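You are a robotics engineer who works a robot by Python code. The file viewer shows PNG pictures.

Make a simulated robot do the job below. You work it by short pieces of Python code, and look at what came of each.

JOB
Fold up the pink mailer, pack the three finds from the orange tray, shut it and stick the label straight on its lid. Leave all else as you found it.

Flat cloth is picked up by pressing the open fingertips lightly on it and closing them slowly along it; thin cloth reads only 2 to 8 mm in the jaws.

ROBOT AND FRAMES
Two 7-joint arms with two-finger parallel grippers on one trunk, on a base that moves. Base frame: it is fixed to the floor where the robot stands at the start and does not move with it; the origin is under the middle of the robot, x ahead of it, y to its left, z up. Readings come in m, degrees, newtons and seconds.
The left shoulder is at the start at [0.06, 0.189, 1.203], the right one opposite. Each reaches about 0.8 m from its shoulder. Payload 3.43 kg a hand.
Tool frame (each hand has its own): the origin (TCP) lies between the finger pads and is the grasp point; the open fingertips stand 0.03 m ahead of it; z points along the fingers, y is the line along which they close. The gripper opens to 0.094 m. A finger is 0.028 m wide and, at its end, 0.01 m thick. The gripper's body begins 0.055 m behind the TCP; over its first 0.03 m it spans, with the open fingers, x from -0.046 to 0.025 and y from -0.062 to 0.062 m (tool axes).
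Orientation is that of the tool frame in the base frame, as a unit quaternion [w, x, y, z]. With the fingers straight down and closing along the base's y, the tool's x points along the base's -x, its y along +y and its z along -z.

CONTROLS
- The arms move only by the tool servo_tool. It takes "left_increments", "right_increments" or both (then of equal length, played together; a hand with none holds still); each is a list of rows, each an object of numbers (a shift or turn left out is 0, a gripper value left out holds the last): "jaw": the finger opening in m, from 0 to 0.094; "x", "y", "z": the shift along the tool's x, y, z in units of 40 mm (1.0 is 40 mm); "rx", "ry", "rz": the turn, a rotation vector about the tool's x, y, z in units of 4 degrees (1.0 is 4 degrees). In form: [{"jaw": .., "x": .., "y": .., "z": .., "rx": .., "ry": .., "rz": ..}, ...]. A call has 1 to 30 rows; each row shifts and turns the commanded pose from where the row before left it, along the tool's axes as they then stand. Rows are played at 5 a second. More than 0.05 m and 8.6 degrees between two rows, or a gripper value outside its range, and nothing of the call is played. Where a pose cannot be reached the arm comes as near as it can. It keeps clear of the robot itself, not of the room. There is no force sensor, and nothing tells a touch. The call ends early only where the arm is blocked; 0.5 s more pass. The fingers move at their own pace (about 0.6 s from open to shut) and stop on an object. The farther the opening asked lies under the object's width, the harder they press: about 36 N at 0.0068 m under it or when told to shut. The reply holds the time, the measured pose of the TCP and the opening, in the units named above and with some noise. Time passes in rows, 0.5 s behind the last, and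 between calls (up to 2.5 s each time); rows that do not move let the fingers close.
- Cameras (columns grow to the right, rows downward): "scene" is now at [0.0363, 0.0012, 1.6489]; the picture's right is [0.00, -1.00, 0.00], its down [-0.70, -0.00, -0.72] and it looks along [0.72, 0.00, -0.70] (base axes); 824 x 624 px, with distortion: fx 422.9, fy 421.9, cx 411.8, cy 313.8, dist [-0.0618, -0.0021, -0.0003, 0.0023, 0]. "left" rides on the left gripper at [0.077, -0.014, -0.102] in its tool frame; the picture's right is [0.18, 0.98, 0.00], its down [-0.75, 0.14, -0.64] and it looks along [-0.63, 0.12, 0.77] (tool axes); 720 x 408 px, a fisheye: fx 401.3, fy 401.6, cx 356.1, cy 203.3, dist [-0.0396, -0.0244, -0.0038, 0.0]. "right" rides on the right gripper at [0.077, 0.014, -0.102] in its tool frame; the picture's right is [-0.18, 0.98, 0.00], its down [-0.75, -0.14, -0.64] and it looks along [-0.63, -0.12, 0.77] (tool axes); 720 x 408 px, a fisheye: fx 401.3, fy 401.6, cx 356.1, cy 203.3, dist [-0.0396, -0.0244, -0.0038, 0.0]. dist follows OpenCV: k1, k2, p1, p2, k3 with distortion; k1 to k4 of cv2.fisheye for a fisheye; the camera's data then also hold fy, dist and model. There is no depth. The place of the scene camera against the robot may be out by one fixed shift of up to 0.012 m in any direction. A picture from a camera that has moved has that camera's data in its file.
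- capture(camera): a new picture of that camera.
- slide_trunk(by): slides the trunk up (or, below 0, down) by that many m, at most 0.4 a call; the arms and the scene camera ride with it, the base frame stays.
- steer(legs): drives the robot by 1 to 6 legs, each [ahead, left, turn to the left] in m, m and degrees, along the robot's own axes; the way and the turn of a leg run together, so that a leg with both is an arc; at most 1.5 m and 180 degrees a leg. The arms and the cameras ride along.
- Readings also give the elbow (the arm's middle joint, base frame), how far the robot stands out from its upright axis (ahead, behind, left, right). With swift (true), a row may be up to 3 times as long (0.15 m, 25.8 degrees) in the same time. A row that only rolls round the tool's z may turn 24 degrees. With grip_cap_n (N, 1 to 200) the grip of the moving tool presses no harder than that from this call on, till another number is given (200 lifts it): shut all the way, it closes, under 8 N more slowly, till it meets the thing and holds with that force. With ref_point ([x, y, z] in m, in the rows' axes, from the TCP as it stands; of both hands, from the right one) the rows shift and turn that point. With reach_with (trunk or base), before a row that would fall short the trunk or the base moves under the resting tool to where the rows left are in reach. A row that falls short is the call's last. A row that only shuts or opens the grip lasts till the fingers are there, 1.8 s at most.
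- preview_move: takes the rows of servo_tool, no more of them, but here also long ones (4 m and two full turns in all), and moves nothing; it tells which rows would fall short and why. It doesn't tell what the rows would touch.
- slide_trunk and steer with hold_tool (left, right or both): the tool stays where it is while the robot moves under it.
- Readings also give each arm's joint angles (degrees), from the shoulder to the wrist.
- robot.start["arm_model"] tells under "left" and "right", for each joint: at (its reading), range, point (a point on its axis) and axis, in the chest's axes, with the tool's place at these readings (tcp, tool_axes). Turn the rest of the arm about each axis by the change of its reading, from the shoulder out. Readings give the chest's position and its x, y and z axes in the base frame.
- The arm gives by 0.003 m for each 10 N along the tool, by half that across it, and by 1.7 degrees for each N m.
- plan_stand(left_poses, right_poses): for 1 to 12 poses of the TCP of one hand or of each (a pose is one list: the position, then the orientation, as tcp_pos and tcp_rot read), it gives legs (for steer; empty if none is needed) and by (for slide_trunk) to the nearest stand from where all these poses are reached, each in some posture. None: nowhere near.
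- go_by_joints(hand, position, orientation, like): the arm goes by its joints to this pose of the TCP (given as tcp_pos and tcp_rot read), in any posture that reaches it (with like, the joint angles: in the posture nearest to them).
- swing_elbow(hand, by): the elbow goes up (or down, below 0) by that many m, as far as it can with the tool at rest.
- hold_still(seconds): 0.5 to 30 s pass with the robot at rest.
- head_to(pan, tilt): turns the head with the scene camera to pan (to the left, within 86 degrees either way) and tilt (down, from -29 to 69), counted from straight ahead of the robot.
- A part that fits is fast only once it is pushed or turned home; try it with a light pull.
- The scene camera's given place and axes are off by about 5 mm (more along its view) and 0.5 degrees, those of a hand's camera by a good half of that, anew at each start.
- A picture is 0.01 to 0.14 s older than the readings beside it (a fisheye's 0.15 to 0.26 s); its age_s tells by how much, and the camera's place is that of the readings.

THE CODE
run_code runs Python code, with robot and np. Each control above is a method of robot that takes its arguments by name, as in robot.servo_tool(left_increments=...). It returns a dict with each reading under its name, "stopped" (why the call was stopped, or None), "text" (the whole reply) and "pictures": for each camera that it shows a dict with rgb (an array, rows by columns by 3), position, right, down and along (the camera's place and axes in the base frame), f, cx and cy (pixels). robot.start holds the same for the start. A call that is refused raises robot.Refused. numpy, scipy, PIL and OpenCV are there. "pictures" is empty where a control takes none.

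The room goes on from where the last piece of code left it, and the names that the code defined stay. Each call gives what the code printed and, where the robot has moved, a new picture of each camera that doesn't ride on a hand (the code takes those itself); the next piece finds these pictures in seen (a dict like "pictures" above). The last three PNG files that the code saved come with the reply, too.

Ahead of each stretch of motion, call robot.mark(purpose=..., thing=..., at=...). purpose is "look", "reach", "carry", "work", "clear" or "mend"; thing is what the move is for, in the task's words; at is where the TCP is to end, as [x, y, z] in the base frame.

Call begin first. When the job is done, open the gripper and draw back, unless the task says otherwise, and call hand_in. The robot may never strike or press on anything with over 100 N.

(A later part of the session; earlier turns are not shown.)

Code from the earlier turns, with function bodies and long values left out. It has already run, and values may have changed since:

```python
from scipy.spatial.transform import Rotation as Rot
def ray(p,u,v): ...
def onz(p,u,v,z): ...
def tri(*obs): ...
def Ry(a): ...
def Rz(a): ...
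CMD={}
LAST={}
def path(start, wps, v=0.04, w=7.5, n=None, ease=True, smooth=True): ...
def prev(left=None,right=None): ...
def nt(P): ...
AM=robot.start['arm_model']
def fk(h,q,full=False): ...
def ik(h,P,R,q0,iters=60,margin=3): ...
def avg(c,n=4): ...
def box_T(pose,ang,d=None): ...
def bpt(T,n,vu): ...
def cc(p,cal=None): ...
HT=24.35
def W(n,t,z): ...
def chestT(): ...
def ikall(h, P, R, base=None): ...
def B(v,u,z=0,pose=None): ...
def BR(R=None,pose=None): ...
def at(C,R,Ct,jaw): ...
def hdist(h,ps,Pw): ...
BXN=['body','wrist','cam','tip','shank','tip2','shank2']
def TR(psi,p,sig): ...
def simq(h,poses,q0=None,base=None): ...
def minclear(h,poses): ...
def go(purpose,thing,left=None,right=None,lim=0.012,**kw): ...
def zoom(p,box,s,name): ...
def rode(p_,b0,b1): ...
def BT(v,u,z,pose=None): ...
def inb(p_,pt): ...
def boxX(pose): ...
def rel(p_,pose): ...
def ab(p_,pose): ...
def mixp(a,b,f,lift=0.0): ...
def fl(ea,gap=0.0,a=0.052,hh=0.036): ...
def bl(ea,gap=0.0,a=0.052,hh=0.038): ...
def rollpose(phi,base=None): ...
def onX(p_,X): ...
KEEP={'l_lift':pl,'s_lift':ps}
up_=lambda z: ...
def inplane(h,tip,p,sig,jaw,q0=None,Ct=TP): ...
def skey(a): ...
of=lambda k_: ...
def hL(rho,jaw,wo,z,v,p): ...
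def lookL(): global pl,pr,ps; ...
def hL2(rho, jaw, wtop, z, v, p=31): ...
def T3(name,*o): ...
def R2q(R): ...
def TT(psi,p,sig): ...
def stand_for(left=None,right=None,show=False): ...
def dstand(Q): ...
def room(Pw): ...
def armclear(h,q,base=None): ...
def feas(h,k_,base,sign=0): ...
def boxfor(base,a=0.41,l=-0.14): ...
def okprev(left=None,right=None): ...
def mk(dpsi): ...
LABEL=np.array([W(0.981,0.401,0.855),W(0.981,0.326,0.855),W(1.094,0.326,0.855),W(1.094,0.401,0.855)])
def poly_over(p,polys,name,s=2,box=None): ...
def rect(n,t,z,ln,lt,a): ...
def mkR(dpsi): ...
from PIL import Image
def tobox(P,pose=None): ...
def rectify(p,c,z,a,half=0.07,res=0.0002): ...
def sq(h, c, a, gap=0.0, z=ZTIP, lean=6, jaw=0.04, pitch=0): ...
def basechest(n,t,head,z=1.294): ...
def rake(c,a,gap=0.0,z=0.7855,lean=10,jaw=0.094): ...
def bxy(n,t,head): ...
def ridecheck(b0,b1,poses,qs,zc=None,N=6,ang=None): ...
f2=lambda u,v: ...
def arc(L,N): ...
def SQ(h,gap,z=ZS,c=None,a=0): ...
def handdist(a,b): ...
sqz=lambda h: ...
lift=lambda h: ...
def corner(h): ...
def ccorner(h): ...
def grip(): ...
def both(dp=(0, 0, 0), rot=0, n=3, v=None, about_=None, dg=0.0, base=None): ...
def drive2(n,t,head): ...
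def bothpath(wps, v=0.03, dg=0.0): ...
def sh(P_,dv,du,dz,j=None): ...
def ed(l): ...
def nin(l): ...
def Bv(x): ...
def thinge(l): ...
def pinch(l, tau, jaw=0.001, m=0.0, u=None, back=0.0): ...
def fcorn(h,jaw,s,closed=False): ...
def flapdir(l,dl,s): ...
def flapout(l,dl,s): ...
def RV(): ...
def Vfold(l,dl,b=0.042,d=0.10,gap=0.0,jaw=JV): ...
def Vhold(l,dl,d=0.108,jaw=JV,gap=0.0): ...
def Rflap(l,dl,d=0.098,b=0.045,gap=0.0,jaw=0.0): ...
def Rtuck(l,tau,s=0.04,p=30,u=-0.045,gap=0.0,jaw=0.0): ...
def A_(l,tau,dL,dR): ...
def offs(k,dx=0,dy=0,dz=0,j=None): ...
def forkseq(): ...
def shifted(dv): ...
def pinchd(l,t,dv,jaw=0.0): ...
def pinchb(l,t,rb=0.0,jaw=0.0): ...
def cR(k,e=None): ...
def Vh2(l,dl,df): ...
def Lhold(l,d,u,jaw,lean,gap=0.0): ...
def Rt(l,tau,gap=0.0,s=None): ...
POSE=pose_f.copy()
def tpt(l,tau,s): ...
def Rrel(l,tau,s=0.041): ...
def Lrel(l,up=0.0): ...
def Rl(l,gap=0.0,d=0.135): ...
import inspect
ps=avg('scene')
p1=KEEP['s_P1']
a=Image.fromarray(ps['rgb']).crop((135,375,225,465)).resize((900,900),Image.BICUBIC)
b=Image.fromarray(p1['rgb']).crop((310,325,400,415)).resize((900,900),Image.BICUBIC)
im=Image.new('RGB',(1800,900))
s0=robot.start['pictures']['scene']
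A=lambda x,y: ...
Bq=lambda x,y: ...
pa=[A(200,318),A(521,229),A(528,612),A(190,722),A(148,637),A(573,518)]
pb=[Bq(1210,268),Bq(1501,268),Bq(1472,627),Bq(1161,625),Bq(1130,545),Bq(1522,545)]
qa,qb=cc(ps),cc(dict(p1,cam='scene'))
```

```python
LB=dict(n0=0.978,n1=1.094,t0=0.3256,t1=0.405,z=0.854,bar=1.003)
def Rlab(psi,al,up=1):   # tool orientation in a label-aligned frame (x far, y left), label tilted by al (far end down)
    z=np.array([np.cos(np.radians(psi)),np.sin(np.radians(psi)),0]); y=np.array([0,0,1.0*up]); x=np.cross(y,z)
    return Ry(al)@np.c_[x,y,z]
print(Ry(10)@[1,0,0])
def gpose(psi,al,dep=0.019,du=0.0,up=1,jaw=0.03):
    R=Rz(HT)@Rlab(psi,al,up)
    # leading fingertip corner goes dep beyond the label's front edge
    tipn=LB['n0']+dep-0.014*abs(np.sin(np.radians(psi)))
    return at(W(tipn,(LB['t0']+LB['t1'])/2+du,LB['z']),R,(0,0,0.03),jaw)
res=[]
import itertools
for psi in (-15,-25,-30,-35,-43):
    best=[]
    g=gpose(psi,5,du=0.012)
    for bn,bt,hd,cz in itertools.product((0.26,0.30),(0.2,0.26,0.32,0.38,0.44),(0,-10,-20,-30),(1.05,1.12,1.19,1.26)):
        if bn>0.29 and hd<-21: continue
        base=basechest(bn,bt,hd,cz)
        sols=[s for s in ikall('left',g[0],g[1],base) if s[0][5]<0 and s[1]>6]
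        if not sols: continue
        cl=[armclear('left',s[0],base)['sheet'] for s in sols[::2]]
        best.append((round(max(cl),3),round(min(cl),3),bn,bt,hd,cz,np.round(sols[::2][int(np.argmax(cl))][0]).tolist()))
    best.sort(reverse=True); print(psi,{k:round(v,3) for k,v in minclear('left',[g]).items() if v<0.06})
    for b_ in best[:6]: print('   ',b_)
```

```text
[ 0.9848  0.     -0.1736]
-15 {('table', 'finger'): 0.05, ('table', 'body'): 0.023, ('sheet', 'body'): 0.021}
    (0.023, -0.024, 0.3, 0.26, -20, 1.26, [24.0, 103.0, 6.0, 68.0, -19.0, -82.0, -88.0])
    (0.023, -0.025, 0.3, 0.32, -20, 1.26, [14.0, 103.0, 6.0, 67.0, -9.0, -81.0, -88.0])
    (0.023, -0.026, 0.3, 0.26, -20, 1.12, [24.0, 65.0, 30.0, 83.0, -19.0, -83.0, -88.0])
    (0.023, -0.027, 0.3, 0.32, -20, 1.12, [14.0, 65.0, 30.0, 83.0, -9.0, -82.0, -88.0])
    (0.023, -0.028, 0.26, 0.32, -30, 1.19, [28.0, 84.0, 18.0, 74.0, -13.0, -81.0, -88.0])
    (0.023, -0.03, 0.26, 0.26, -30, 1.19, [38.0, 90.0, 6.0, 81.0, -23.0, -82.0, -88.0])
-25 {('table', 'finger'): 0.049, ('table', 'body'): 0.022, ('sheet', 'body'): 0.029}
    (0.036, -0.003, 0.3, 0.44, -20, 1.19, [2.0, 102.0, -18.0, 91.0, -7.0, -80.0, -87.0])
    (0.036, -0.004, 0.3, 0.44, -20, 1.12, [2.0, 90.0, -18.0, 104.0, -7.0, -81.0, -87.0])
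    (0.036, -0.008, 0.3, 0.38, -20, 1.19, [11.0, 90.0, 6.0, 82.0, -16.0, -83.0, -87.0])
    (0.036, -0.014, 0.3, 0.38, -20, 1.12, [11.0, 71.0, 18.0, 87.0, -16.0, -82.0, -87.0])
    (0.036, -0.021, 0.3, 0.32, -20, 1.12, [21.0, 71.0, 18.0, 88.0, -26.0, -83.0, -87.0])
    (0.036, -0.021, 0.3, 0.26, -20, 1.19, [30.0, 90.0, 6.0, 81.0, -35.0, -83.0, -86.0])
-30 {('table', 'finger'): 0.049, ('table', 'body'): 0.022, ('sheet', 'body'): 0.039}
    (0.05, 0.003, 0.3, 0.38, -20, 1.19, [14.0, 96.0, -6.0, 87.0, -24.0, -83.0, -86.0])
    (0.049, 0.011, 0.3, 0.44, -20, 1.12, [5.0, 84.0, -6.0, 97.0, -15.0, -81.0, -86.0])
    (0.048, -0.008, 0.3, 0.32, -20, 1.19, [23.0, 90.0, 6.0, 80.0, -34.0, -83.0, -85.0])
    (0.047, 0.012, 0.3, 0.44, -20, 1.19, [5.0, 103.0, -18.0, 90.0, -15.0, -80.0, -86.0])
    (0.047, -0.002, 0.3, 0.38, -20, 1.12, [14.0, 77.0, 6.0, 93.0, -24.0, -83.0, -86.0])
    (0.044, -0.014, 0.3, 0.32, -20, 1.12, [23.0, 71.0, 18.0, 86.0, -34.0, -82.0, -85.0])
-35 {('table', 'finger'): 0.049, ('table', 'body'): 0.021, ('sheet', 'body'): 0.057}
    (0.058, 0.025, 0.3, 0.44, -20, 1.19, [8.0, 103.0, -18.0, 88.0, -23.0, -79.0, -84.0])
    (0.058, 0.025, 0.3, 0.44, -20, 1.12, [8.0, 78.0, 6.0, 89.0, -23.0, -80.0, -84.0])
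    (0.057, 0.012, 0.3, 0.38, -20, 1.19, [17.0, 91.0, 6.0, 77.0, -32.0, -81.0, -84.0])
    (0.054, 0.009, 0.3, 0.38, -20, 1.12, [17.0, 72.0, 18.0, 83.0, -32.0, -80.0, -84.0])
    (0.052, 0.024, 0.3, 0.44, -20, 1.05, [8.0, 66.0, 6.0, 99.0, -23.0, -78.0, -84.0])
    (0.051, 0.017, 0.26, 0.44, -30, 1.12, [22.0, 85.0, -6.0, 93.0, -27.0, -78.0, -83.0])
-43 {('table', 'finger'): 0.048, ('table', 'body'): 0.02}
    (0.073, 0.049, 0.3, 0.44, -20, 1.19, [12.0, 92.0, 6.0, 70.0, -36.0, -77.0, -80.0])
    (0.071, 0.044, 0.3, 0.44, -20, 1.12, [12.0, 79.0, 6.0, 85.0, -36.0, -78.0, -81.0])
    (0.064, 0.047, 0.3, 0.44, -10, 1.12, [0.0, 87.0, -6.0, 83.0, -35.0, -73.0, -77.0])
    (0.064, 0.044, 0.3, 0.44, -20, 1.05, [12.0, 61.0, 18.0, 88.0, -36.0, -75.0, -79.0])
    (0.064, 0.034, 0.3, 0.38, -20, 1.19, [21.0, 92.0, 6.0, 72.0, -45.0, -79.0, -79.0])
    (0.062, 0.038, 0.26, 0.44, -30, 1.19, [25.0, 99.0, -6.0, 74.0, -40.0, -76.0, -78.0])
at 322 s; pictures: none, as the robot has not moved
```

```python
print(POSE)
ACL=A_(90,90,90,90)
Pn,Tn=box_T(POSE,ACL)
print({k:np.round(np.array([tobox(x) for x in bpt(Tn,k,Pn[k][3])]),4).tolist() for k in ['lid']})
def boxpts():
    v=np.linspace(-0.0796,0.0796,33); u=np.linspace(-0.1234,0.1234,50); z=np.linspace(0,0.079,17)
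    L=[(a,b,0.079) for a in v for b in u]+[(-0.0796,b,c_) for b in u for c_ in z]+[(a,s*0.1234,c_) for a in v for c_ in z for s in (1,-1)]
    return np.array([B(*x) for x in L])
BP=boxpts()
LLEN=0.115
def ppose(psi,al,dep=0.019,du=0.012,up=1,jaw=0.0,gap=0.0,far=(0.0575,-0.02)):
    R=BR(Rlab(psi,al,up)); s=LLEN-(dep-0.014*abs(np.sin(np.radians(psi))))
    tip=B(far[0]-s*np.cos(np.radians(al)),far[1]+du,0.079+gap+s*np.sin(np.radians(al)))
    return at(tip,R,(0,0,0.03),jaw)
for up in (1,-1):
  for psi in (-35,-40,-45):
    for al in (8,12,16,20):
        for du in (0.012,0.025):
            k_=ppose(psi,al,du=du,up=up); d=hdist('left',k_,BP).min(1)
            print(up,psi,al,du,dict(zip(BXN,np.round(d*1000).astype(int).tolist())))
```

```text
[0.7029 0.0409 0.78   7.5643 0.     0.    ]
{'lid': [[0.0796, 0.113, 0.0779], [-0.0762, 0.113, 0.0779], [-0.0762, -0.113, 0.0779], [0.0796, -0.113, 0.0779]]}
1 -35 8 0.012 {'body': 24, 'wrist': 68, 'cam': 21, 'tip': 4, 'shank': 0}
1 -35 8 0.025 {'body': 24, 'wrist': 68, 'cam': 28, 'tip': 4, 'shank': 0}
1 -35 12 0.012 {'body': 25, 'wrist': 70, 'cam': 22, 'tip': 10, 'shank': 8}
1 -35 12 0.025 {'body': 25, 'wrist': 70, 'cam': 29, 'tip': 10, 'shank': 8}
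1 -35 16 0.012 {'body': 28, 'wrist': 72, 'cam': 25, 'tip': 17, 'shank': 16}
1 -35 16 0.025 {'body': 28, 'wrist': 72, 'cam': 32, 'tip': 17, 'shank': 17}
1 -35 20 0.012 {'body': 31, 'wrist': 75, 'cam': 30, 'tip': 23, 'shank': 24}
1 -35 20 0.025 {'body': 31, 'wrist': 75, 'cam': 37, 'tip': 24, 'shank': 24}
1 -40 8 0.012 {'body': 18, 'wrist': 58, 'cam': 14, 'tip': 4, 'shank': 0}
1 -40 8 0.025 {'body': 18, 'wrist': 59, 'cam': 22, 'tip': 4, 'shank': 0}
1 -40 12 0.012 {'body': 20, 'wrist': 60, 'cam': 15, 'tip': 10, 'shank': 8}
1 -40 12 0.025 {'body': 20, 'wrist': 61, 'cam': 24, 'tip': 10, 'shank': 8}
1 -40 16 0.012 {'body': 22, 'wrist': 62, 'cam': 18, 'tip': 17, 'shank': 16}
1 -40 16 0.025 {'body': 22, 'wrist': 63, 'cam': 26, 'tip': 17, 'shank': 16}
1 -40 20 0.012 {'body': 25, 'wrist': 66, 'cam': 24, 'tip': 23, 'shank': 24}
1 -40 20 0.025 {'body': 25, 'wrist': 66, 'cam': 31, 'tip': 24, 'shank': 24}
1 -45 8 0.012 {'body': 13, 'wrist': 48, 'cam': 8, 'tip': 4, 'shank': 0}
1 -45 8 0.025 {'body': 13, 'wrist': 51, 'cam': 17, 'tip': 4, 'shank': 0}
1 -45 12 0.012 {'body': 14, 'wrist': 50, 'cam': 9, 'tip': 10, 'shank': 8}
1 -45 12 0.025 {'body': 14, 'wrist': 52, 'cam': 18, 'tip': 10, 'shank': 8}
1 -45 16 0.012 {'body': 17, 'wrist': 52, 'cam': 12, 'tip': 17, 'shank': 16}
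1 -45 16 0.025 {'body': 17, 'wrist': 54, 'cam': 21, 'tip': 17, 'shank': 16}
1 -45 20 0.012 {'body': 20, 'wrist': 55, 'cam': 20, 'tip': 23, 'shank': 23}
1 -45 20 0.025 {'body': 19, 'wrist': 58, 'cam': 27, 'tip': 24, 'shank': 23}
-1 -35 8 0.012 {'body': 12, 'wrist': 68, 'cam': 104, 'tip': 4, 'shank': 0}
-1 -35 8 0.025 {'body': 12, 'wrist': 68, 'cam': 104, 'tip': 4, 'shank': 0}
-1 -35 12 0.012 {'body': 13, 'wrist': 70, 'cam': 107, 'tip': 10, 'shank': 8}
-1 -35 12 0.025 {'body': 13, 'wrist': 70, 'cam': 107, 'tip': 10, 'shank': 8}
-1 -35 16 0.012 {'body': 15, 'wrist': 72, 'cam': 112, 'tip': 17, 'shank': 16}
-1 -35 16 0.025 {'body': 16, 'wrist': 72, 'cam': 112, 'tip': 17, 'shank': 17}
-1 -35 20 0.012 {'body': 18, 'wrist': 75, 'cam': 118, 'tip': 23, 'shank': 24}
-1 -35 20 0.025 {'body': 19, 'wrist': 75, 'cam': 118, 'tip': 24, 'shank': 24}
-1 -40 8 0.012 {'body': 5, 'wrist': 58, 'cam': 102, 'tip': 4, 'shank': 0}
-1 -40 8 0.025 {'body': 5, 'wrist': 59, 'cam': 102, 'tip': 4, 'shank': 0}
-1 -40 12 0.012 {'body': 7, 'wrist': 60, 'cam': 106, 'tip': 10, 'shank': 8}
-1 -40 12 0.025 {'body': 7, 'wrist': 61, 'cam': 106, 'tip': 10, 'shank': 8}
-1 -40 16 0.012 {'body': 9, 'wrist': 62, 'cam': 111, 'tip': 17, 'shank': 16}
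-1 -40 16 0.025 {'body': 9, 'wrist': 63, 'cam': 111, 'tip': 17, 'shank': 16}
-1 -40 20 0.012 {'body': 12, 'wrist': 66, 'cam': 116, 'tip': 23, 'shank': 24}
-1 -40 20 0.025 {'body': 12, 'wrist': 66, 'cam': 116, 'tip': 24, 'shank': 24}
-1 -45 8 0.012 {'body': -1, 'wrist': 48, 'cam': 100, 'tip': 4, 'shank': 0}
-1 -45 8 0.025 {'body': -1, 'wrist': 51, 'cam': 100, 'tip': 4, 'shank': 0}
-1 -45 12 0.012 {'body': 1, 'wrist': 50, 'cam': 103, 'tip': 10, 'shank': 8}
-1 -45 12 0.025 {'body': 0, 'wrist': 52, 'cam': 103, 'tip': 10, 'shank': 8}
-1 -45 16 0.012 {'body': 2, 'wrist': 52, 'cam': 108, 'tip': 17, 'shank': 16}
-1 -45 16 0.025 {'body': 2, 'wrist': 54, 'cam': 108, 'tip': 17, 'shank': 16}
-1 -45 20 0.012 {'body': 5, 'wrist': 55, 'cam': 114, 'tip': 23, 'shank': 23}
-1 -45 20 0.025 {'body': 5, 'wrist': 58, 'cam': 114, 'tip': 24, 'shank': 23}
at 322 s; pictures: none, as the robot has not moved
```

```python
pl=avg('left'); pr=avg('right')
im=Image.new('RGB',(1440,816))
im.paste(Image.fromarray(robot.start['pictures']['left']['rgb']),(0,0)); im.paste(Image.fromarray(robot.start['pictures']['right']['rgb']),(720,0))
im.paste(Image.fromarray(pl['rgb']),(0,408)); im.paste(Image.fromarray(pr['rgb']),(720,408)); im.save('h.png')
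print(robot.start['text'][:1500])
```

```text
clock: 0.0
left_tcp_pos: [0.4901, 0.2551, 0.9432]
left_tcp_rot: [-0.001, 0.0, 1.0, 0.0]
left_opening: 0.0941
left_joint angles: [8.7, 42.0, 20.7, 85.9, 0.0, 31.3, -8.7]
left_elbow: [0.3198, 0.2283, 1.3611]
right_tcp_pos: [0.3332, -0.1058, 0.9411]
right_tcp_rot: [-0.001, 0.0, 1.0, 0.0]
right_opening: 0.0942
right_joint angles: [-16.9, 23.8, 31.5, 117.2, -0.1, 7.5, 17.0]
right_elbow: [0.2622, -0.1233, 1.4084]
trunk travel left (down, up): [-0.775, 0.215]
robot x, y, heading: [-0.0013, 0.0035, 0.4]
stands out: [0.538, 0.23, 0.317, 0.27]
chest position: [0.0025, 0.0006, 1.2024]
chest axes: [[1.0, 0.0, -0.0018], [0.0, 1.0, -0.0005], [0.0018, 0.0005, 1.0]]
head pan, tilt: [0.2, 44.1]
at 322 s; pictures: h.png
```

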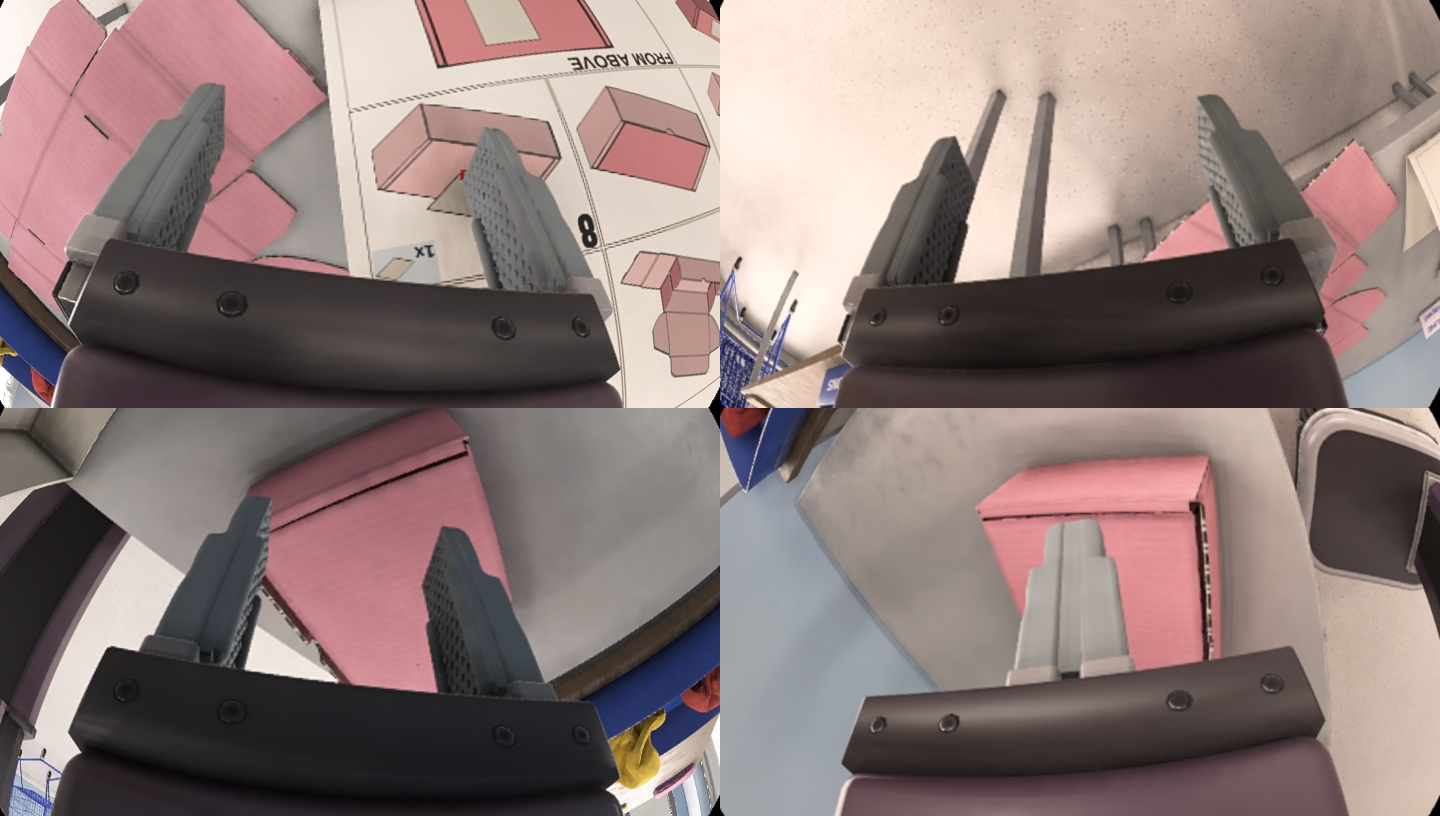

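```python
zoom(pr,(540,0,720,220),5,'b.png')
q=cc(pr); bx,by,bh=LAST['robot x, y, heading']
pts=[(580,18),(592,3),(640,3),(700,25),(575,100),(578,140),(590,163),(620,175),(690,184)]
for z in (0.1,0.15,0.2,0.25):
    print(z,[np.round((Rz(-bh)@(onz(q,*p_,z)-[bx,by,0]))[:2],3).tolist() for p_ in pts])
```

```text
0.1 [[0.221, -0.124], [0.19, -0.168], [0.059, -0.196], [-0.137, -0.192], [0.222, 0.1], [0.199, 0.218], [0.151, 0.286], [0.049, 0.309], [-0.209, 0.292]]
0.15 [[0.227, -0.136], [0.197, -0.178], [0.073, -0.204], [-0.112, -0.201], [0.228, 0.076], [0.206, 0.189], [0.161, 0.253], [0.063, 0.275], [-0.181, 0.259]]
0.2 [[0.233, -0.148], [0.205, -0.187], [0.087, -0.212], [-0.088, -0.209], [0.234, 0.053], [0.213, 0.159], [0.17, 0.22], [0.078, 0.241], [-0.153, 0.225]]
0.25 [[0.238, -0.16], [0.212, -0.197], [0.101, -0.221], [-0.064, -0.217], [0.239, 0.029], [0.22, 0.129], [0.18, 0.187], [0.093, 0.207], [-0.125, 0.192]]
at 322 s; pictures: b.png
```

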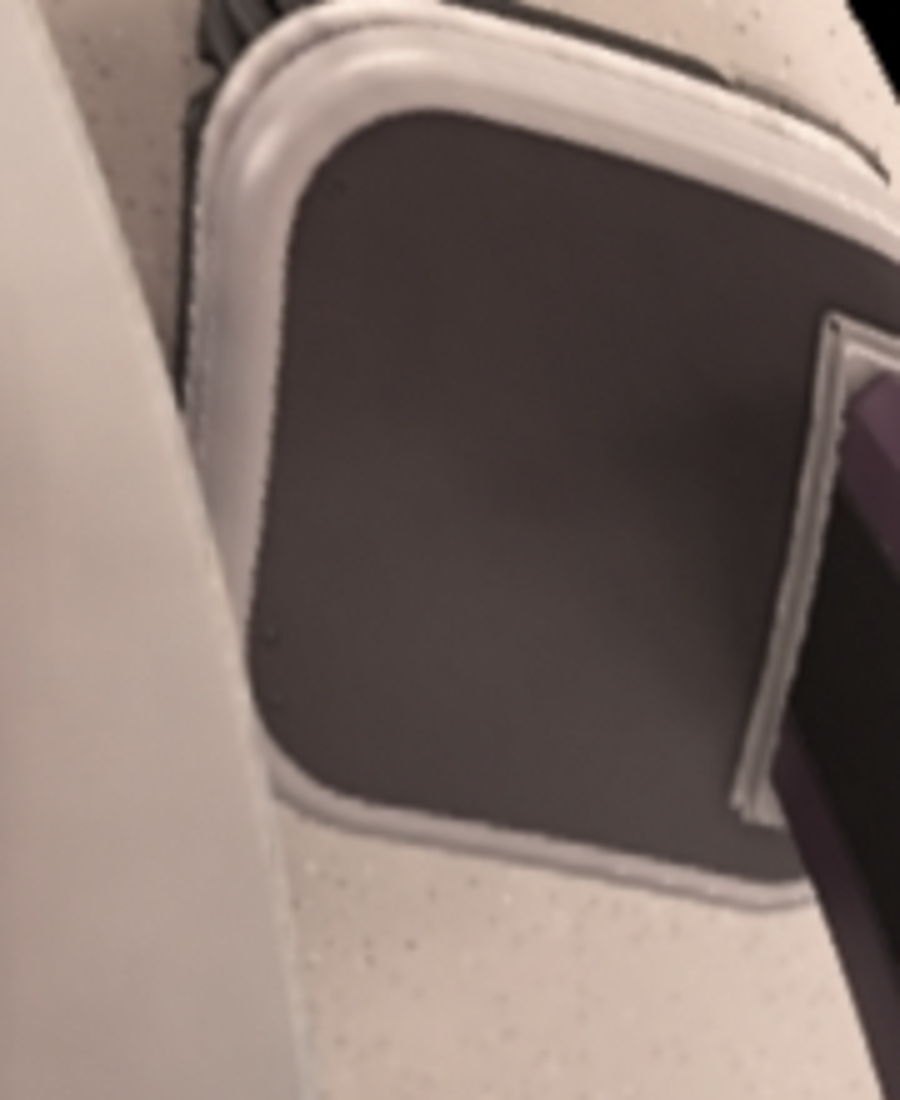

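```python
def legclear(bn,bt,hd):
    d=Rz(-hd)@np.array([0.53-bn,0.593-bt,0]); e=np.abs(d[:2])-np.array([0.235-0.07,0.23-0.07]); return np.linalg.norm(np.maximum(e,0))-0.07-0.02
g=gpose(-40,6,du=0.018)
print('grasp',nt(g[0]),{k:round(v,3) for k,v in minclear('left',[g]).items() if v<0.08})
for bn,bt,hd in ((0.27,0.36,-25),(0.275,0.38,-25),(0.27,0.39,-22),(0.26,0.40,-25),(0.24,0.42,-20)):
    for cz in (1.12,1.16,1.2):
        base=basechest(bn,bt,hd,cz)
        sols=[s for s in ikall('left',g[0],g[1],base) if s[0][5]<0 and s[1]>4]
        print(bn,bt,hd,cz,'leg',round(legclear(bn,bt,hd),3),[(int(s[0][2]),round(armclear('left',s[0],base)['sheet'],3)) for s in sols[::2]])
print()
pp=ppose(-40,12,du=0.018)
rp=[at(B(v,-0.02,0.079),TR(0,0,0),(0,0,0.03),0.04) for v in (0.045,-0.045)]
for bn,bt,hd in ((0.29,0.015,-21),(0.25,0.0,-21),(0.22,0.0,-25),(0.22,-0.05,-25),(0.22,0.05,-25),(0.2,-0.1,-25)):
    for cz in (1.16,):
        base=basechest(bn,bt,hd,cz); o=[]
        for h,k_,sg in (('left',pp,-1),('right',rp[0],1),('right',rp[1],1)):
            sols=[s for s in ikall(h,k_[0],k_[1],base) if s[0][5]*sg>0]
            if not sols: o.append(None); continue
            q_,mg=max(sols,key=lambda s:s[1]); o.append((np.round(q_).astype(int).tolist(),round(mg),round(armclear(h,q_,base)['sheet'],3)))
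        print(bn,bt,hd,cz,o)
```

```text
grasp [0.9651 0.4026 0.8564] {('table', 'finger'): 0.049, ('table', 'body'): 0.021}
0.27 0.36 -25 1.12 leg 0.071 [(-18, 0.041), (-6, 0.046), (6, 0.049), (18, 0.049), (30, 0.046), (42, 0.037), (54, 0.026), (66, 0.016), (78, 0.01)]
0.27 0.36 -25 1.16 leg 0.071 [(-18, 0.047), (-6, 0.051), (6, 0.053), (18, 0.051), (30, 0.044), (42, 0.034), (54, 0.023), (66, 0.013)]
0.27 0.36 -25 1.2 leg 0.071 [(-18, 0.049), (-6, 0.052), (6, 0.052), (18, 0.046), (30, 0.038), (42, 0.028), (54, 0.016)]
0.275 0.38 -25 1.12 leg 0.051 [(-18, 0.046), (-6, 0.052), (6, 0.055), (18, 0.056), (30, 0.052), (42, 0.044), (54, 0.034), (66, 0.024), (78, 0.018)]
0.275 0.38 -25 1.16 leg 0.051 [(-18, 0.053), (-6, 0.056), (6, 0.059), (18, 0.057), (30, 0.051), (42, 0.042), (54, 0.031), (66, 0.022)]
0.275 0.38 -25 1.2 leg 0.051 [(-18, 0.055), (-6, 0.058), (6, 0.058), (18, 0.053), (30, 0.046), (42, 0.036), (54, 0.025)]
0.27 0.39 -22 1.12 leg 0.036 [(-18, 0.049), (-6, 0.052), (6, 0.055), (18, 0.053), (30, 0.047), (42, 0.04), (54, 0.032), (66, 0.025), (78, 0.023)]
0.27 0.39 -22 1.16 leg 0.036 [(-18, 0.053), (-6, 0.056), (6, 0.056), (18, 0.052), (30, 0.045), (42, 0.038), (54, 0.029), (66, 0.023)]
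0.27 0.39 -22 1.2 leg 0.036 [(-18, 0.053), (-6, 0.054), (6, 0.052), (18, 0.047), (30, 0.04), (42, 0.032), (54, 0.024)]
0.26 0.4 -25 1.12 leg 0.039 [(-18, 0.049), (-6, 0.053), (6, 0.054), (18, 0.052), (30, 0.046), (42, 0.039), (54, 0.032), (66, 0.025)]
0.26 0.4 -25 1.16 leg 0.039 [(-18, 0.053), (-6, 0.055), (6, 0.055), (18, 0.051), (30, 0.045), (42, 0.037), (54, 0.029), (66, 0.024)]
0.26 0.4 -25 1.2 leg 0.039 [(-18, 0.053), (-6, 0.053), (6, 0.051), (18, 0.046), (30, 0.04), (42, 0.032), (54, 0.025)]
0.24 0.42 -20 1.12 leg 0.023 [(-18, 0.045), (-6, 0.045), (6, 0.043), (18, 0.041), (30, 0.037), (42, 0.034), (54, 0.033)]
0.24 0.42 -20 1.16 leg 0.023 [(-18, 0.043), (-6, 0.043), (6, 0.042), (18, 0.039), (30, 0.036), (42, 0.033), (54, 0.033)]
0.24 0.42 -20 1.2 leg 0.023 [(-18, 0.039), (-6, 0.039), (6, 0.038), (18, 0.035), (30, 0.033)]

0.29 0.015 -21 1.16 [([-50, 40, 72, 78, 13, -90, -80], 23, 0.058), ([-8, 51, 6, 97, 0, 27, 3], 28, 0.262), ([-9, 30, 30, 105, 0, 15, 4], 40, 0.235)]
0.25 0.0 -21 1.16 [([-39, 40, 72, 77, 3, -90, -82], 23, 0.058), ([-11, 58, 0, 90, 0, 33, 6], 22, 0.262), ([-12, 43, 12, 108, 0, 18, 8], 37, 0.235)]
0.22 0.0 -25 1.16 [([-30, 44, 66, 81, -3, -92, -83], 23, 0.058), ([-15, 69, -12, 81, 0, 41, 7], 14, 0.262), ([-17, 50, 6, 100, 0, 25, 9], 30, 0.235)]
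0.22 -0.05 -25 1.16 [([-21, 41, 72, 84, -11, -97, -85], 18, 0.058), ([-21, 65, -6, 80, 0, 40, 13], 15, 0.262), ([-24, 49, 6, 101, 0, 24, 16], 31, 0.235)]
0.22 0.05 -25 1.16 [([-36, 47, 60, 77, 3, -85, -82], 30, 0.058), ([-10, 71, -12, 77, 0, 44, 2], 11, 0.261), ([-10, 51, 6, 97, 0, 27, 2], 28, 0.235)]
0.2 -0.1 -25 1.16 [([-5, 38, 78, 82, -27, -96, -90], 17, 0.059), ([-27, 71, -12, 76, 0, 45, 18], 10, 0.262), ([-30, 51, 6, 95, 0, 28, 22], 27, 0.235)]
at 322 s; pictures: none, as the robot has not moved
```

```python
BL=(0.27,0.385,-25)
b0=np.array(LAST['robot x, y, heading']); b1=bxy(*BL); cz0=LAST['chest position'][2]; DZ=0.11
g=gpose(-40,6,du=0.018)
def basech(bb,zc): return (*nt([bb[0],bb[1],0])[:2]+np.array([0.001,0.0]),zc,bb[2])
for up_ in (0.04,0.07,0.10):
    tv=[g[0]-0.035*g[1][:,2]+np.array([0,0,DZ+up_]),g[1],0.03]     # travel pose at the label stand
    sols=[s for s in ikall('left',tv[0],tv[1],basech(b1,cz0)) if s[0][5]<0]
    print('up',up_,nt(tv[0]))
    for q_,mg in sols[::2]:
        cl=min(armclear('left',q_,basech(b0+(b1-b0)*f,cz0))['sheet'] for f in np.linspace(0,1,9))
        print('   ',np.round(q_).astype(int).tolist(),round(mg),'ride',round(cl,3),'down',round(armclear('left',q_,basech(b1,cz0-DZ))['sheet'],3))
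r1=rode(CMD['right'],b0,b1); r1d=[r1[0]-np.array([0,0,DZ]),r1[1],r1[2]]
print('right there',nt(r1d[0]),{k:round(v,3) for k,v in minclear('right',[r1,r1d]).items() if v<0.1},np.round(hdist('right',r1d,BP).min(1),3),armclear('right',LAST['right_joint angles'],basech(b1,cz0-DZ))['sheet'])
```

```text
up 0.04 [0.9385 0.4251 1.0092]
    [29, 97, -24, 102, -44, -81, -82] 2 ride 0.064 down 0.087
    [29, 91, -12, 96, -44, -82, -83] 14 ride 0.064 down 0.087
    [29, 85, 0, 90, -44, -81, -82] 26 ride 0.064 down 0.087
    [29, 79, 12, 82, -45, -81, -81] 34 ride 0.064 down 0.086
    [29, 73, 24, 74, -45, -79, -80] 36 ride 0.064 down 0.081
    [29, 68, 36, 64, -45, -77, -78] 38 ride 0.062 down 0.076
    [29, 63, 48, 54, -46, -75, -75] 40 ride 0.061 down 0.068
    [29, 60, 60, 41, -47, -72, -72] 35 ride 0.057 down 0.06
    [29, 57, 72, 26, -48, -68, -68] 23 ride 0.051 down 0.05
    [29, 58, 84, 5, -51, -63, -61] 3 ride 0.041 down 0.041
up 0.07 [0.9385 0.4251 1.0392]
    [29, 92, -24, 107, -45, -81, -82] 2 ride 0.068 down 0.09
    [29, 86, -12, 101, -44, -82, -82] 14 ride 0.068 down 0.09
    [29, 80, 0, 95, -45, -81, -82] 26 ride 0.068 down 0.09
    [29, 74, 12, 88, -45, -80, -81] 35 ride 0.068 down 0.09
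    [29, 68, 24, 79, -45, -79, -80] 36 ride 0.068 down 0.089
    [29, 62, 36, 70, -45, -77, -78] 38 ride 0.068 down 0.086
    [29, 57, 48, 60, -46, -75, -76] 40 ride 0.068 down 0.081
    [29, 53, 60, 48, -47, -72, -72] 35 ride 0.067 down 0.074
    [29, 49, 72, 34, -48, -68, -68] 23 ride 0.064 down 0.065
    [29, 48, 84, 17, -50, -64, -63] 11 ride 0.059 down 0.055
up 0.1 [0.9385 0.4251 1.0692]
    [29, 86, -24, 111, -45, -81, -82] 2 ride 0.076 down 0.093
    [29, 80, -12, 106, -45, -81, -82] 14 ride 0.076 down 0.093
    [29, 74, 0, 99, -45, -81, -82] 26 ride 0.076 down 0.093
    [29, 68, 12, 92, -45, -80, -81] 35 ride 0.076 down 0.093
    [29, 62, 24, 84, -45, -79, -79] 36 ride 0.076 down 0.092
    [29, 57, 36, 75, -45, -77, -78] 38 ride 0.076 down 0.089
    [29, 51, 48, 65, -46, -74, -75] 41 ride 0.076 down 0.086
    [29, 46, 60, 54, -47, -72, -72] 35 ride 0.076 down 0.081
    [29, 42, 72, 41, -48, -68, -68] 23 ride 0.076 down 0.075
    [29, 40, 84, 26, -50, -65, -63] 11 ride 0.074 down 0.068
right there [ 0.5053 -0.023   0.8641] {('table', 'finger'): 0.057, ('sheet', 'finger'): 0.037, ('sheet', 'body'): 0.039} [0.139 0.199 0.196 0.118 0.122] 0.10648346630783993
at 322 s; pictures: none, as the robot has not moved
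```

```python
tv1=[g[0]-0.035*g[1][:,2]+np.array([0,0,DZ+0.045]),g[1],0.03]
tv0=rode(tv1,b1,b0); print('travel pose now',nt(tv0[0]))
sols=[s for s in ikall('left',tv0[0],tv0[1]) if s[0][5]<0]; qT=min(sols,key=lambda s:abs(s[0][2]-24))[0]; print(np.round(qT))
q0=np.array(LAST['left_joint angles'],float); c_,A_c=chestT()
def fkw(h,q): p_,R_=fk(h,q)[:2]; return A_c@p_+c_,A_c@R_
def jpath(h,q0,q1,end,n=12,jaw=None,prof=None):
    s0=CMD[h]; e0=fkw(h,q0); e1=fkw(h,q1); out=[]
    d0=s0[0]-e0[0]; d1=end[0]-e1[0]; r0=Rot.from_matrix(s0[1]@e0[1].T).as_rotvec(); r1=Rot.from_matrix(end[1]@e1[1].T).as_rotvec()
    for f in np.linspace(0,1,n+1)[1:]:
        ff=np.full(7,f) if prof is None else prof(f)
        p_,R_=fkw(h,q0+(q1-q0)*ff)
        out.append((p_+d0*(1-f)+d1*f,Rot.from_rotvec(r0*(1-f)+r1*f).as_matrix()@R_,s0[2]+(end[2]-s0[2])*f))
    return out
prof=lambda f:np.array([f,f**1.6,f,f,f**1.5,f,f])
wps=jpath('left',q0,qT,tv0,prof=prof)
PL=path(CMD['left'],wps,v=0.045,w=7.5)
Q,wst=simq('left',PL); print(len(PL),wst)
for k_,q_ in zip(PL,Q): print(np.round(nt(k_[0]),3),np.round(q_).astype(int),round(armclear('left',q_)['sheet'],3),round(min(minclear('left',[k_]).values()),3))
prev(left=PL);
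```

```text
travel pose now [0.9574 0.105  1.0142]
[ 29.  72.  24.  75. -45. -79. -80.]
14 38.0674534618481
[ 0.729 -0.122  0.985] [ -21   37   44   72    8   22 -106] 0.12 0.088
[ 0.764 -0.119  0.99 ] [ -18   37   44   71    7   17 -104] 0.124 0.1
[ 0.8   -0.112  0.995] [ -15   37   45   70    6   11 -103] 0.13 0.111
[ 0.836 -0.101  1.   ] [ -12   38   45   69    5    5 -102] 0.137 0.119
[ 0.871 -0.085  1.006] [  -9   35   53   60    7    1 -105] 0.143 0.127
[ 0.905 -0.066  1.012] [  -5   29   75   36   12    3 -111] 0.146 0.137
[ 0.935 -0.044  1.018] [  -1   31   92    9   23    5 -124] 0.144 0.149
[ 0.962 -0.02   1.023] [   2   33   92    5   67    4 -169] 0.147 0.142
[0.981 0.007 1.026] [   5   32   92    5   67    4 -169] 0.158 0.132
[0.993 0.033 1.027] [   8   31   92    5   67    6 -169] 0.167 0.122
[0.993 0.058 1.026] [  12   30   92    5   67    9 -169] 0.174 0.11
[0.984 0.08  1.021] [  15   30   92    5   69   15 -169] 0.178 0.095
[0.967 0.098 1.017] [  20   30   92    5   71   24 -169] 0.177 0.078
[0.957 0.105 1.014] [  22   30   92    5   72   28 -169] 0.175 0.069
every row is in reach
at 322 s; pictures: scene
```

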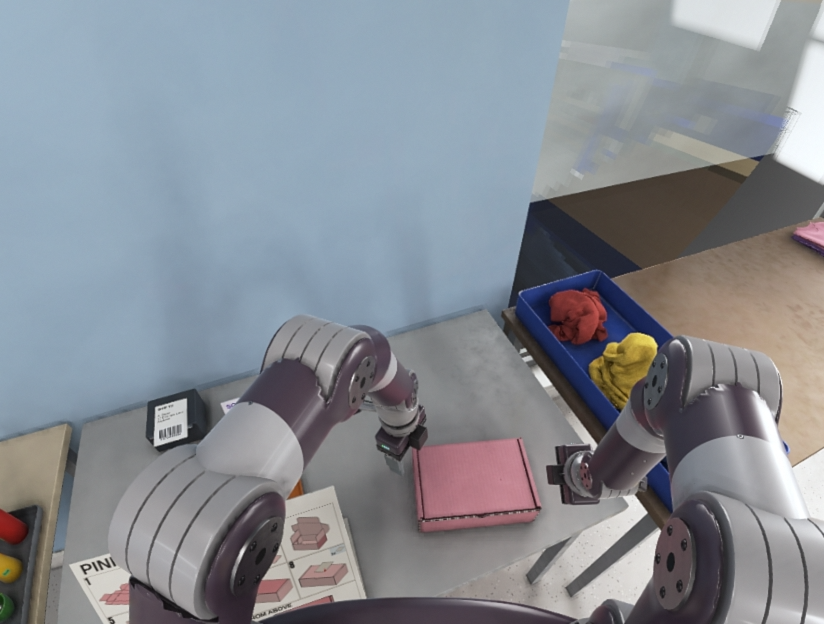

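```python
def prof(f):
    q5=np.interp(f,[0,0.16,0.36,1],[q0[4],0,0,qT[4]]); f5=(q5-q0[4])/(qT[4]-q0[4])
    f7=np.interp(f,[0,0.16,0.36,1],[0,0.33,0.36,1])
    return np.array([f,f**1.6,f,f,f5,f,f7])
wps=jpath('left',q0,qT,tv0,n=25,prof=prof)
PL=path(CMD['left'],wps,v=0.045,w=7.5)
Q,wst=simq('left',PL); print(len(PL),wst)
for k_,q_ in zip(PL,Q): print(np.round(nt(k_[0]),3),np.round(q_).astype(int),round(armclear('left',q_)['sheet'],3),round(min(minclear('left',[k_]).values()),3))
ok=okprev(left=PL); print(ok)
if ok and wst<1.5:
    r=go('reach','label',left=PL)
```

```text
14 38.06745346185179
[ 0.73  -0.121  0.985] [ -21   37   44   72    7   22 -105] 0.12 0.087
[ 0.767 -0.117  0.99 ] [ -18   37   44   71    5   17 -102] 0.124 0.1
[ 0.803 -0.109  0.995] [ -15   37   44   70    2   11 -100] 0.13 0.111
[ 0.837 -0.1    1.001] [ -12   38   45   68    2    5 -100] 0.137 0.119
[ 0.871 -0.086  1.006] [  -9   35   54   60    6    1 -103] 0.143 0.128
[ 0.903 -0.067  1.012] [  -6   30   70   42    6    1 -103] 0.146 0.138
[ 0.934 -0.045  1.018] [  -2   30   90   13   16    5 -115] 0.145 0.149
[ 0.96  -0.021  1.023] [   2   33   92    5   68    4 -169] 0.146 0.143
[0.98  0.005 1.026] [   5   32   92    5   67    4 -169] 0.158 0.133
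[0.991 0.03  1.027] [   8   31   92    5   66    6 -169] 0.167 0.122
[0.992 0.054 1.025] [  11   30   92    5   66   10 -169] 0.174 0.11
[0.983 0.077 1.021] [  15   30   92    5   68   15 -169] 0.178 0.095
[0.967 0.097 1.016] [  20   30   92    5   71   24 -169] 0.177 0.078
[0.957 0.105 1.014] [  22   30   92    5   72   28 -169] 0.175 0.069
True
at 322 s; pictures: scene
```

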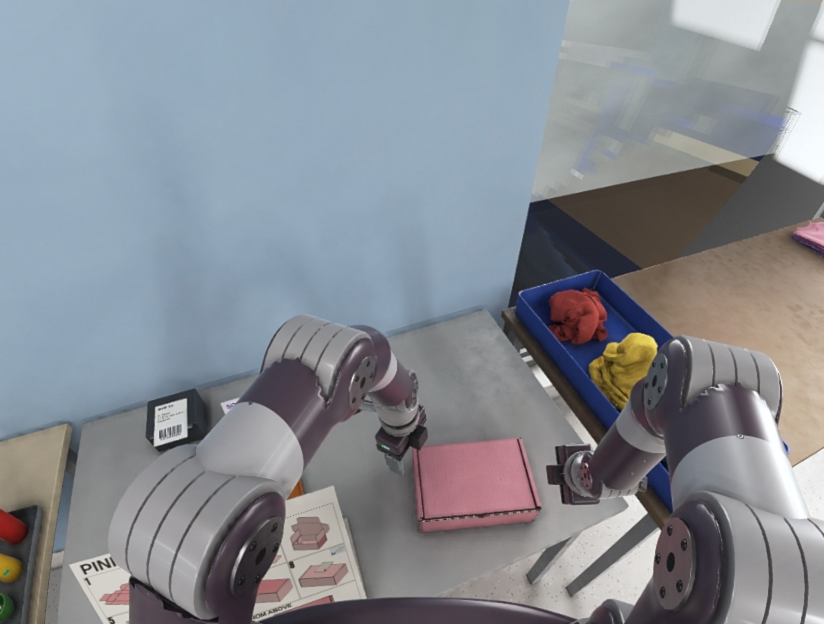

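```python
def jpath2(h,q0,q1,end,n,prof,fa=0.12,fb=0.45):
    s0=CMD[h]; e0=fkw(h,q0); e1=fkw(h,q1); out=[]
    d0=s0[0]-e0[0]; d1=end[0]-e1[0]; r0=Rot.from_matrix(s0[1]@e0[1].T).as_rotvec(); r1=Rot.from_matrix(end[1]@e1[1].T).as_rotvec()
    print('residuals',np.round(d0*1000,1),np.round(np.degrees(r0),2),np.round(d1*1000,1),np.round(np.degrees(r1),2))
    for f in np.linspace(0,1,n+1)[1:]:
        p_,R_=fkw(h,q0+(q1-q0)*prof(f)); w0=max(0,1-f/fa); w1=max(0,(f-fb)/(1-fb))
        out.append((p_+d0*w0+d1*w1,Rot.from_rotvec(r0*w0+r1*w1).as_matrix()@R_,s0[2]+(end[2]-s0[2])*f))
    return out
wps=jpath2('left',q0,qT,tv0,25,prof)
PL=path(CMD['left'],wps,v=0.045,w=7.5)
Q,wst=simq('left',PL); print(len(PL),wst)
for k_,q_ in zip(PL,Q): print(np.round(nt(k_[0]),3),np.round(q_).astype(int),round(armclear('left',q_)['sheet'],3))
ok=okprev(left=PL); print(ok)
if ok and wst<1.5:
    r=go('reach','label',left=PL)
```

```text
residuals [ 1.7 -0.6  0.9] [-0.19  0.08 -0.22] [-0.1  0.1  0. ] [-0. -0. -0.]
14 0.07696670953807576
[ 0.73  -0.121  0.985] [ -21   37   44   72    7   22 -105] 0.119
[ 0.766 -0.116  0.989] [ -18   37   44   71    4   16 -102] 0.123
[ 0.801 -0.108  0.994] [-15  37  45  70   1  11 -98] 0.128
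[ 0.836 -0.099  1.   ] [-12  37  45  69   0   5 -97] 0.135
[ 0.87  -0.085  1.005] [ -9  38  46  67  -1  -1 -96] 0.142
[ 0.902 -0.066  1.011] [ -6  39  47  66   0  -8 -97] 0.145
[ 0.933 -0.044  1.017] [ -2  40  48  64  -4 -15 -94] 0.145
[ 0.96  -0.02   1.022] [  3  42  49  62 -11 -23 -91] 0.144
[0.98  0.005 1.026] [  7  45  49  60 -18 -32 -88] 0.141
[0.991 0.03  1.027] [ 12  48  50  58 -25 -41 -85] 0.133
[0.991 0.055 1.025] [ 17  51  50  56 -31 -51 -82] 0.12
[0.983 0.077 1.021] [ 22  55  51  54 -38 -61 -79] 0.103
[0.967 0.097 1.016] [ 27  59  52  52 -44 -70 -76] 0.083
[0.957 0.105 1.014] [ 29  61  52  51 -46 -74 -75] 0.073
True
every row is in reach
t 325.0 rows 14
left pos [0.8306 0.4942 1.0133] err mm [ 1.7  3.8 -0.9] rot err [ 0.2 -0.1  0.1] jaw 0.0294 q [28.7, 55.6, 64.0, 39.6, -46.9, -70.9, -71.4]
at 325 s; pictures: scene
```

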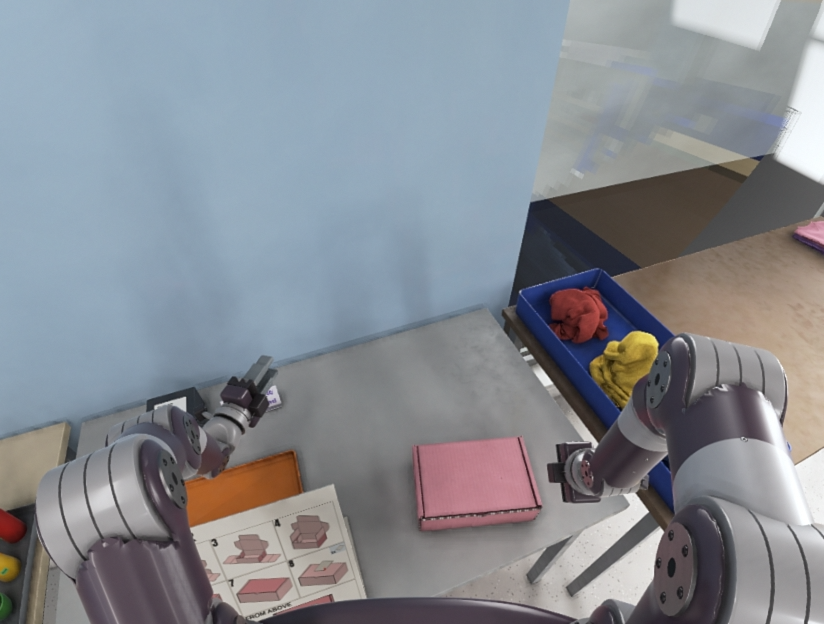

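```python
b0=np.array(LAST['robot x, y, heading']); BL=(0.27,0.39,-25); b1=bxy(*BL); cz0=LAST['chest position'][2]; print(cz0,legclear(*BL))
qL=LAST['left_joint angles']
print([round(armclear('left',qL,basech(b0+(b1-b0)*f,cz0))['sheet'],3) for f in np.linspace(0,1,9)])
print([round(min(minclear('left',[rode(CMD['left'],b0,b0+(b1-b0)*f)]).values()),3) for f in np.linspace(0,1,9)])
print([round(min(minclear('right',[rode(CMD['right'],b0,b0+(b1-b0)*f)]).values()),3) for f in np.linspace(0,1,9)])
print([round(hdist('right',rode(CMD['right'],b0,b0+(b1-b0)*f),BP).min(),3) for f in np.linspace(0,1,9)])
def foot(bb,z): return [np.r_[bb[:2],z]+Rz(bb[2])@np.array([x,y,0]) for x,y in ((0.23,0.17),(0.17,0.23),(-0.17,0.23),(-0.23,0.17),(-0.23,-0.17),(-0.17,-0.23),(0.17,-0.23),(0.23,-0.17))]
leg=[W(0.53,0.593,0),W(0.53,0.593,0.74)]
pr=avg('right'); poly_over(pr,[foot(b1,0.0),leg],'r.png',2)
poly_over(dict(KEEP['s_P1'],cam='scene'),[foot(b1,0.0),leg],'s1.png',1.5)
s_box=avg('scene'); KEEP['s_box']=s_box; KEEP['r_box']=pr
pl=avg('left'); KEEP['l_box']=pl; poly_over(pl,[],'l.png',2)
```

```text
1.2895 0.04386122882102177
[0.07, 0.067, 0.065, 0.063, 0.061, 0.058, 0.058, 0.071, 0.096]
[0.069, 0.066, 0.064, 0.062, 0.059, 0.057, 0.055, 0.072, 0.103]
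[0.167, 0.167, 0.167, 0.167, 0.167, 0.157, 0.124, 0.096, 0.072]
[np.float64(0.084), np.float64(0.084), np.float64(0.085), np.float64(0.09), np.float64(0.098), np.float64(0.106), np.float64(0.117), np.float64(0.131), np.float64(0.152)]
at 325 s; pictures: r.png, s1.png, l.png
```

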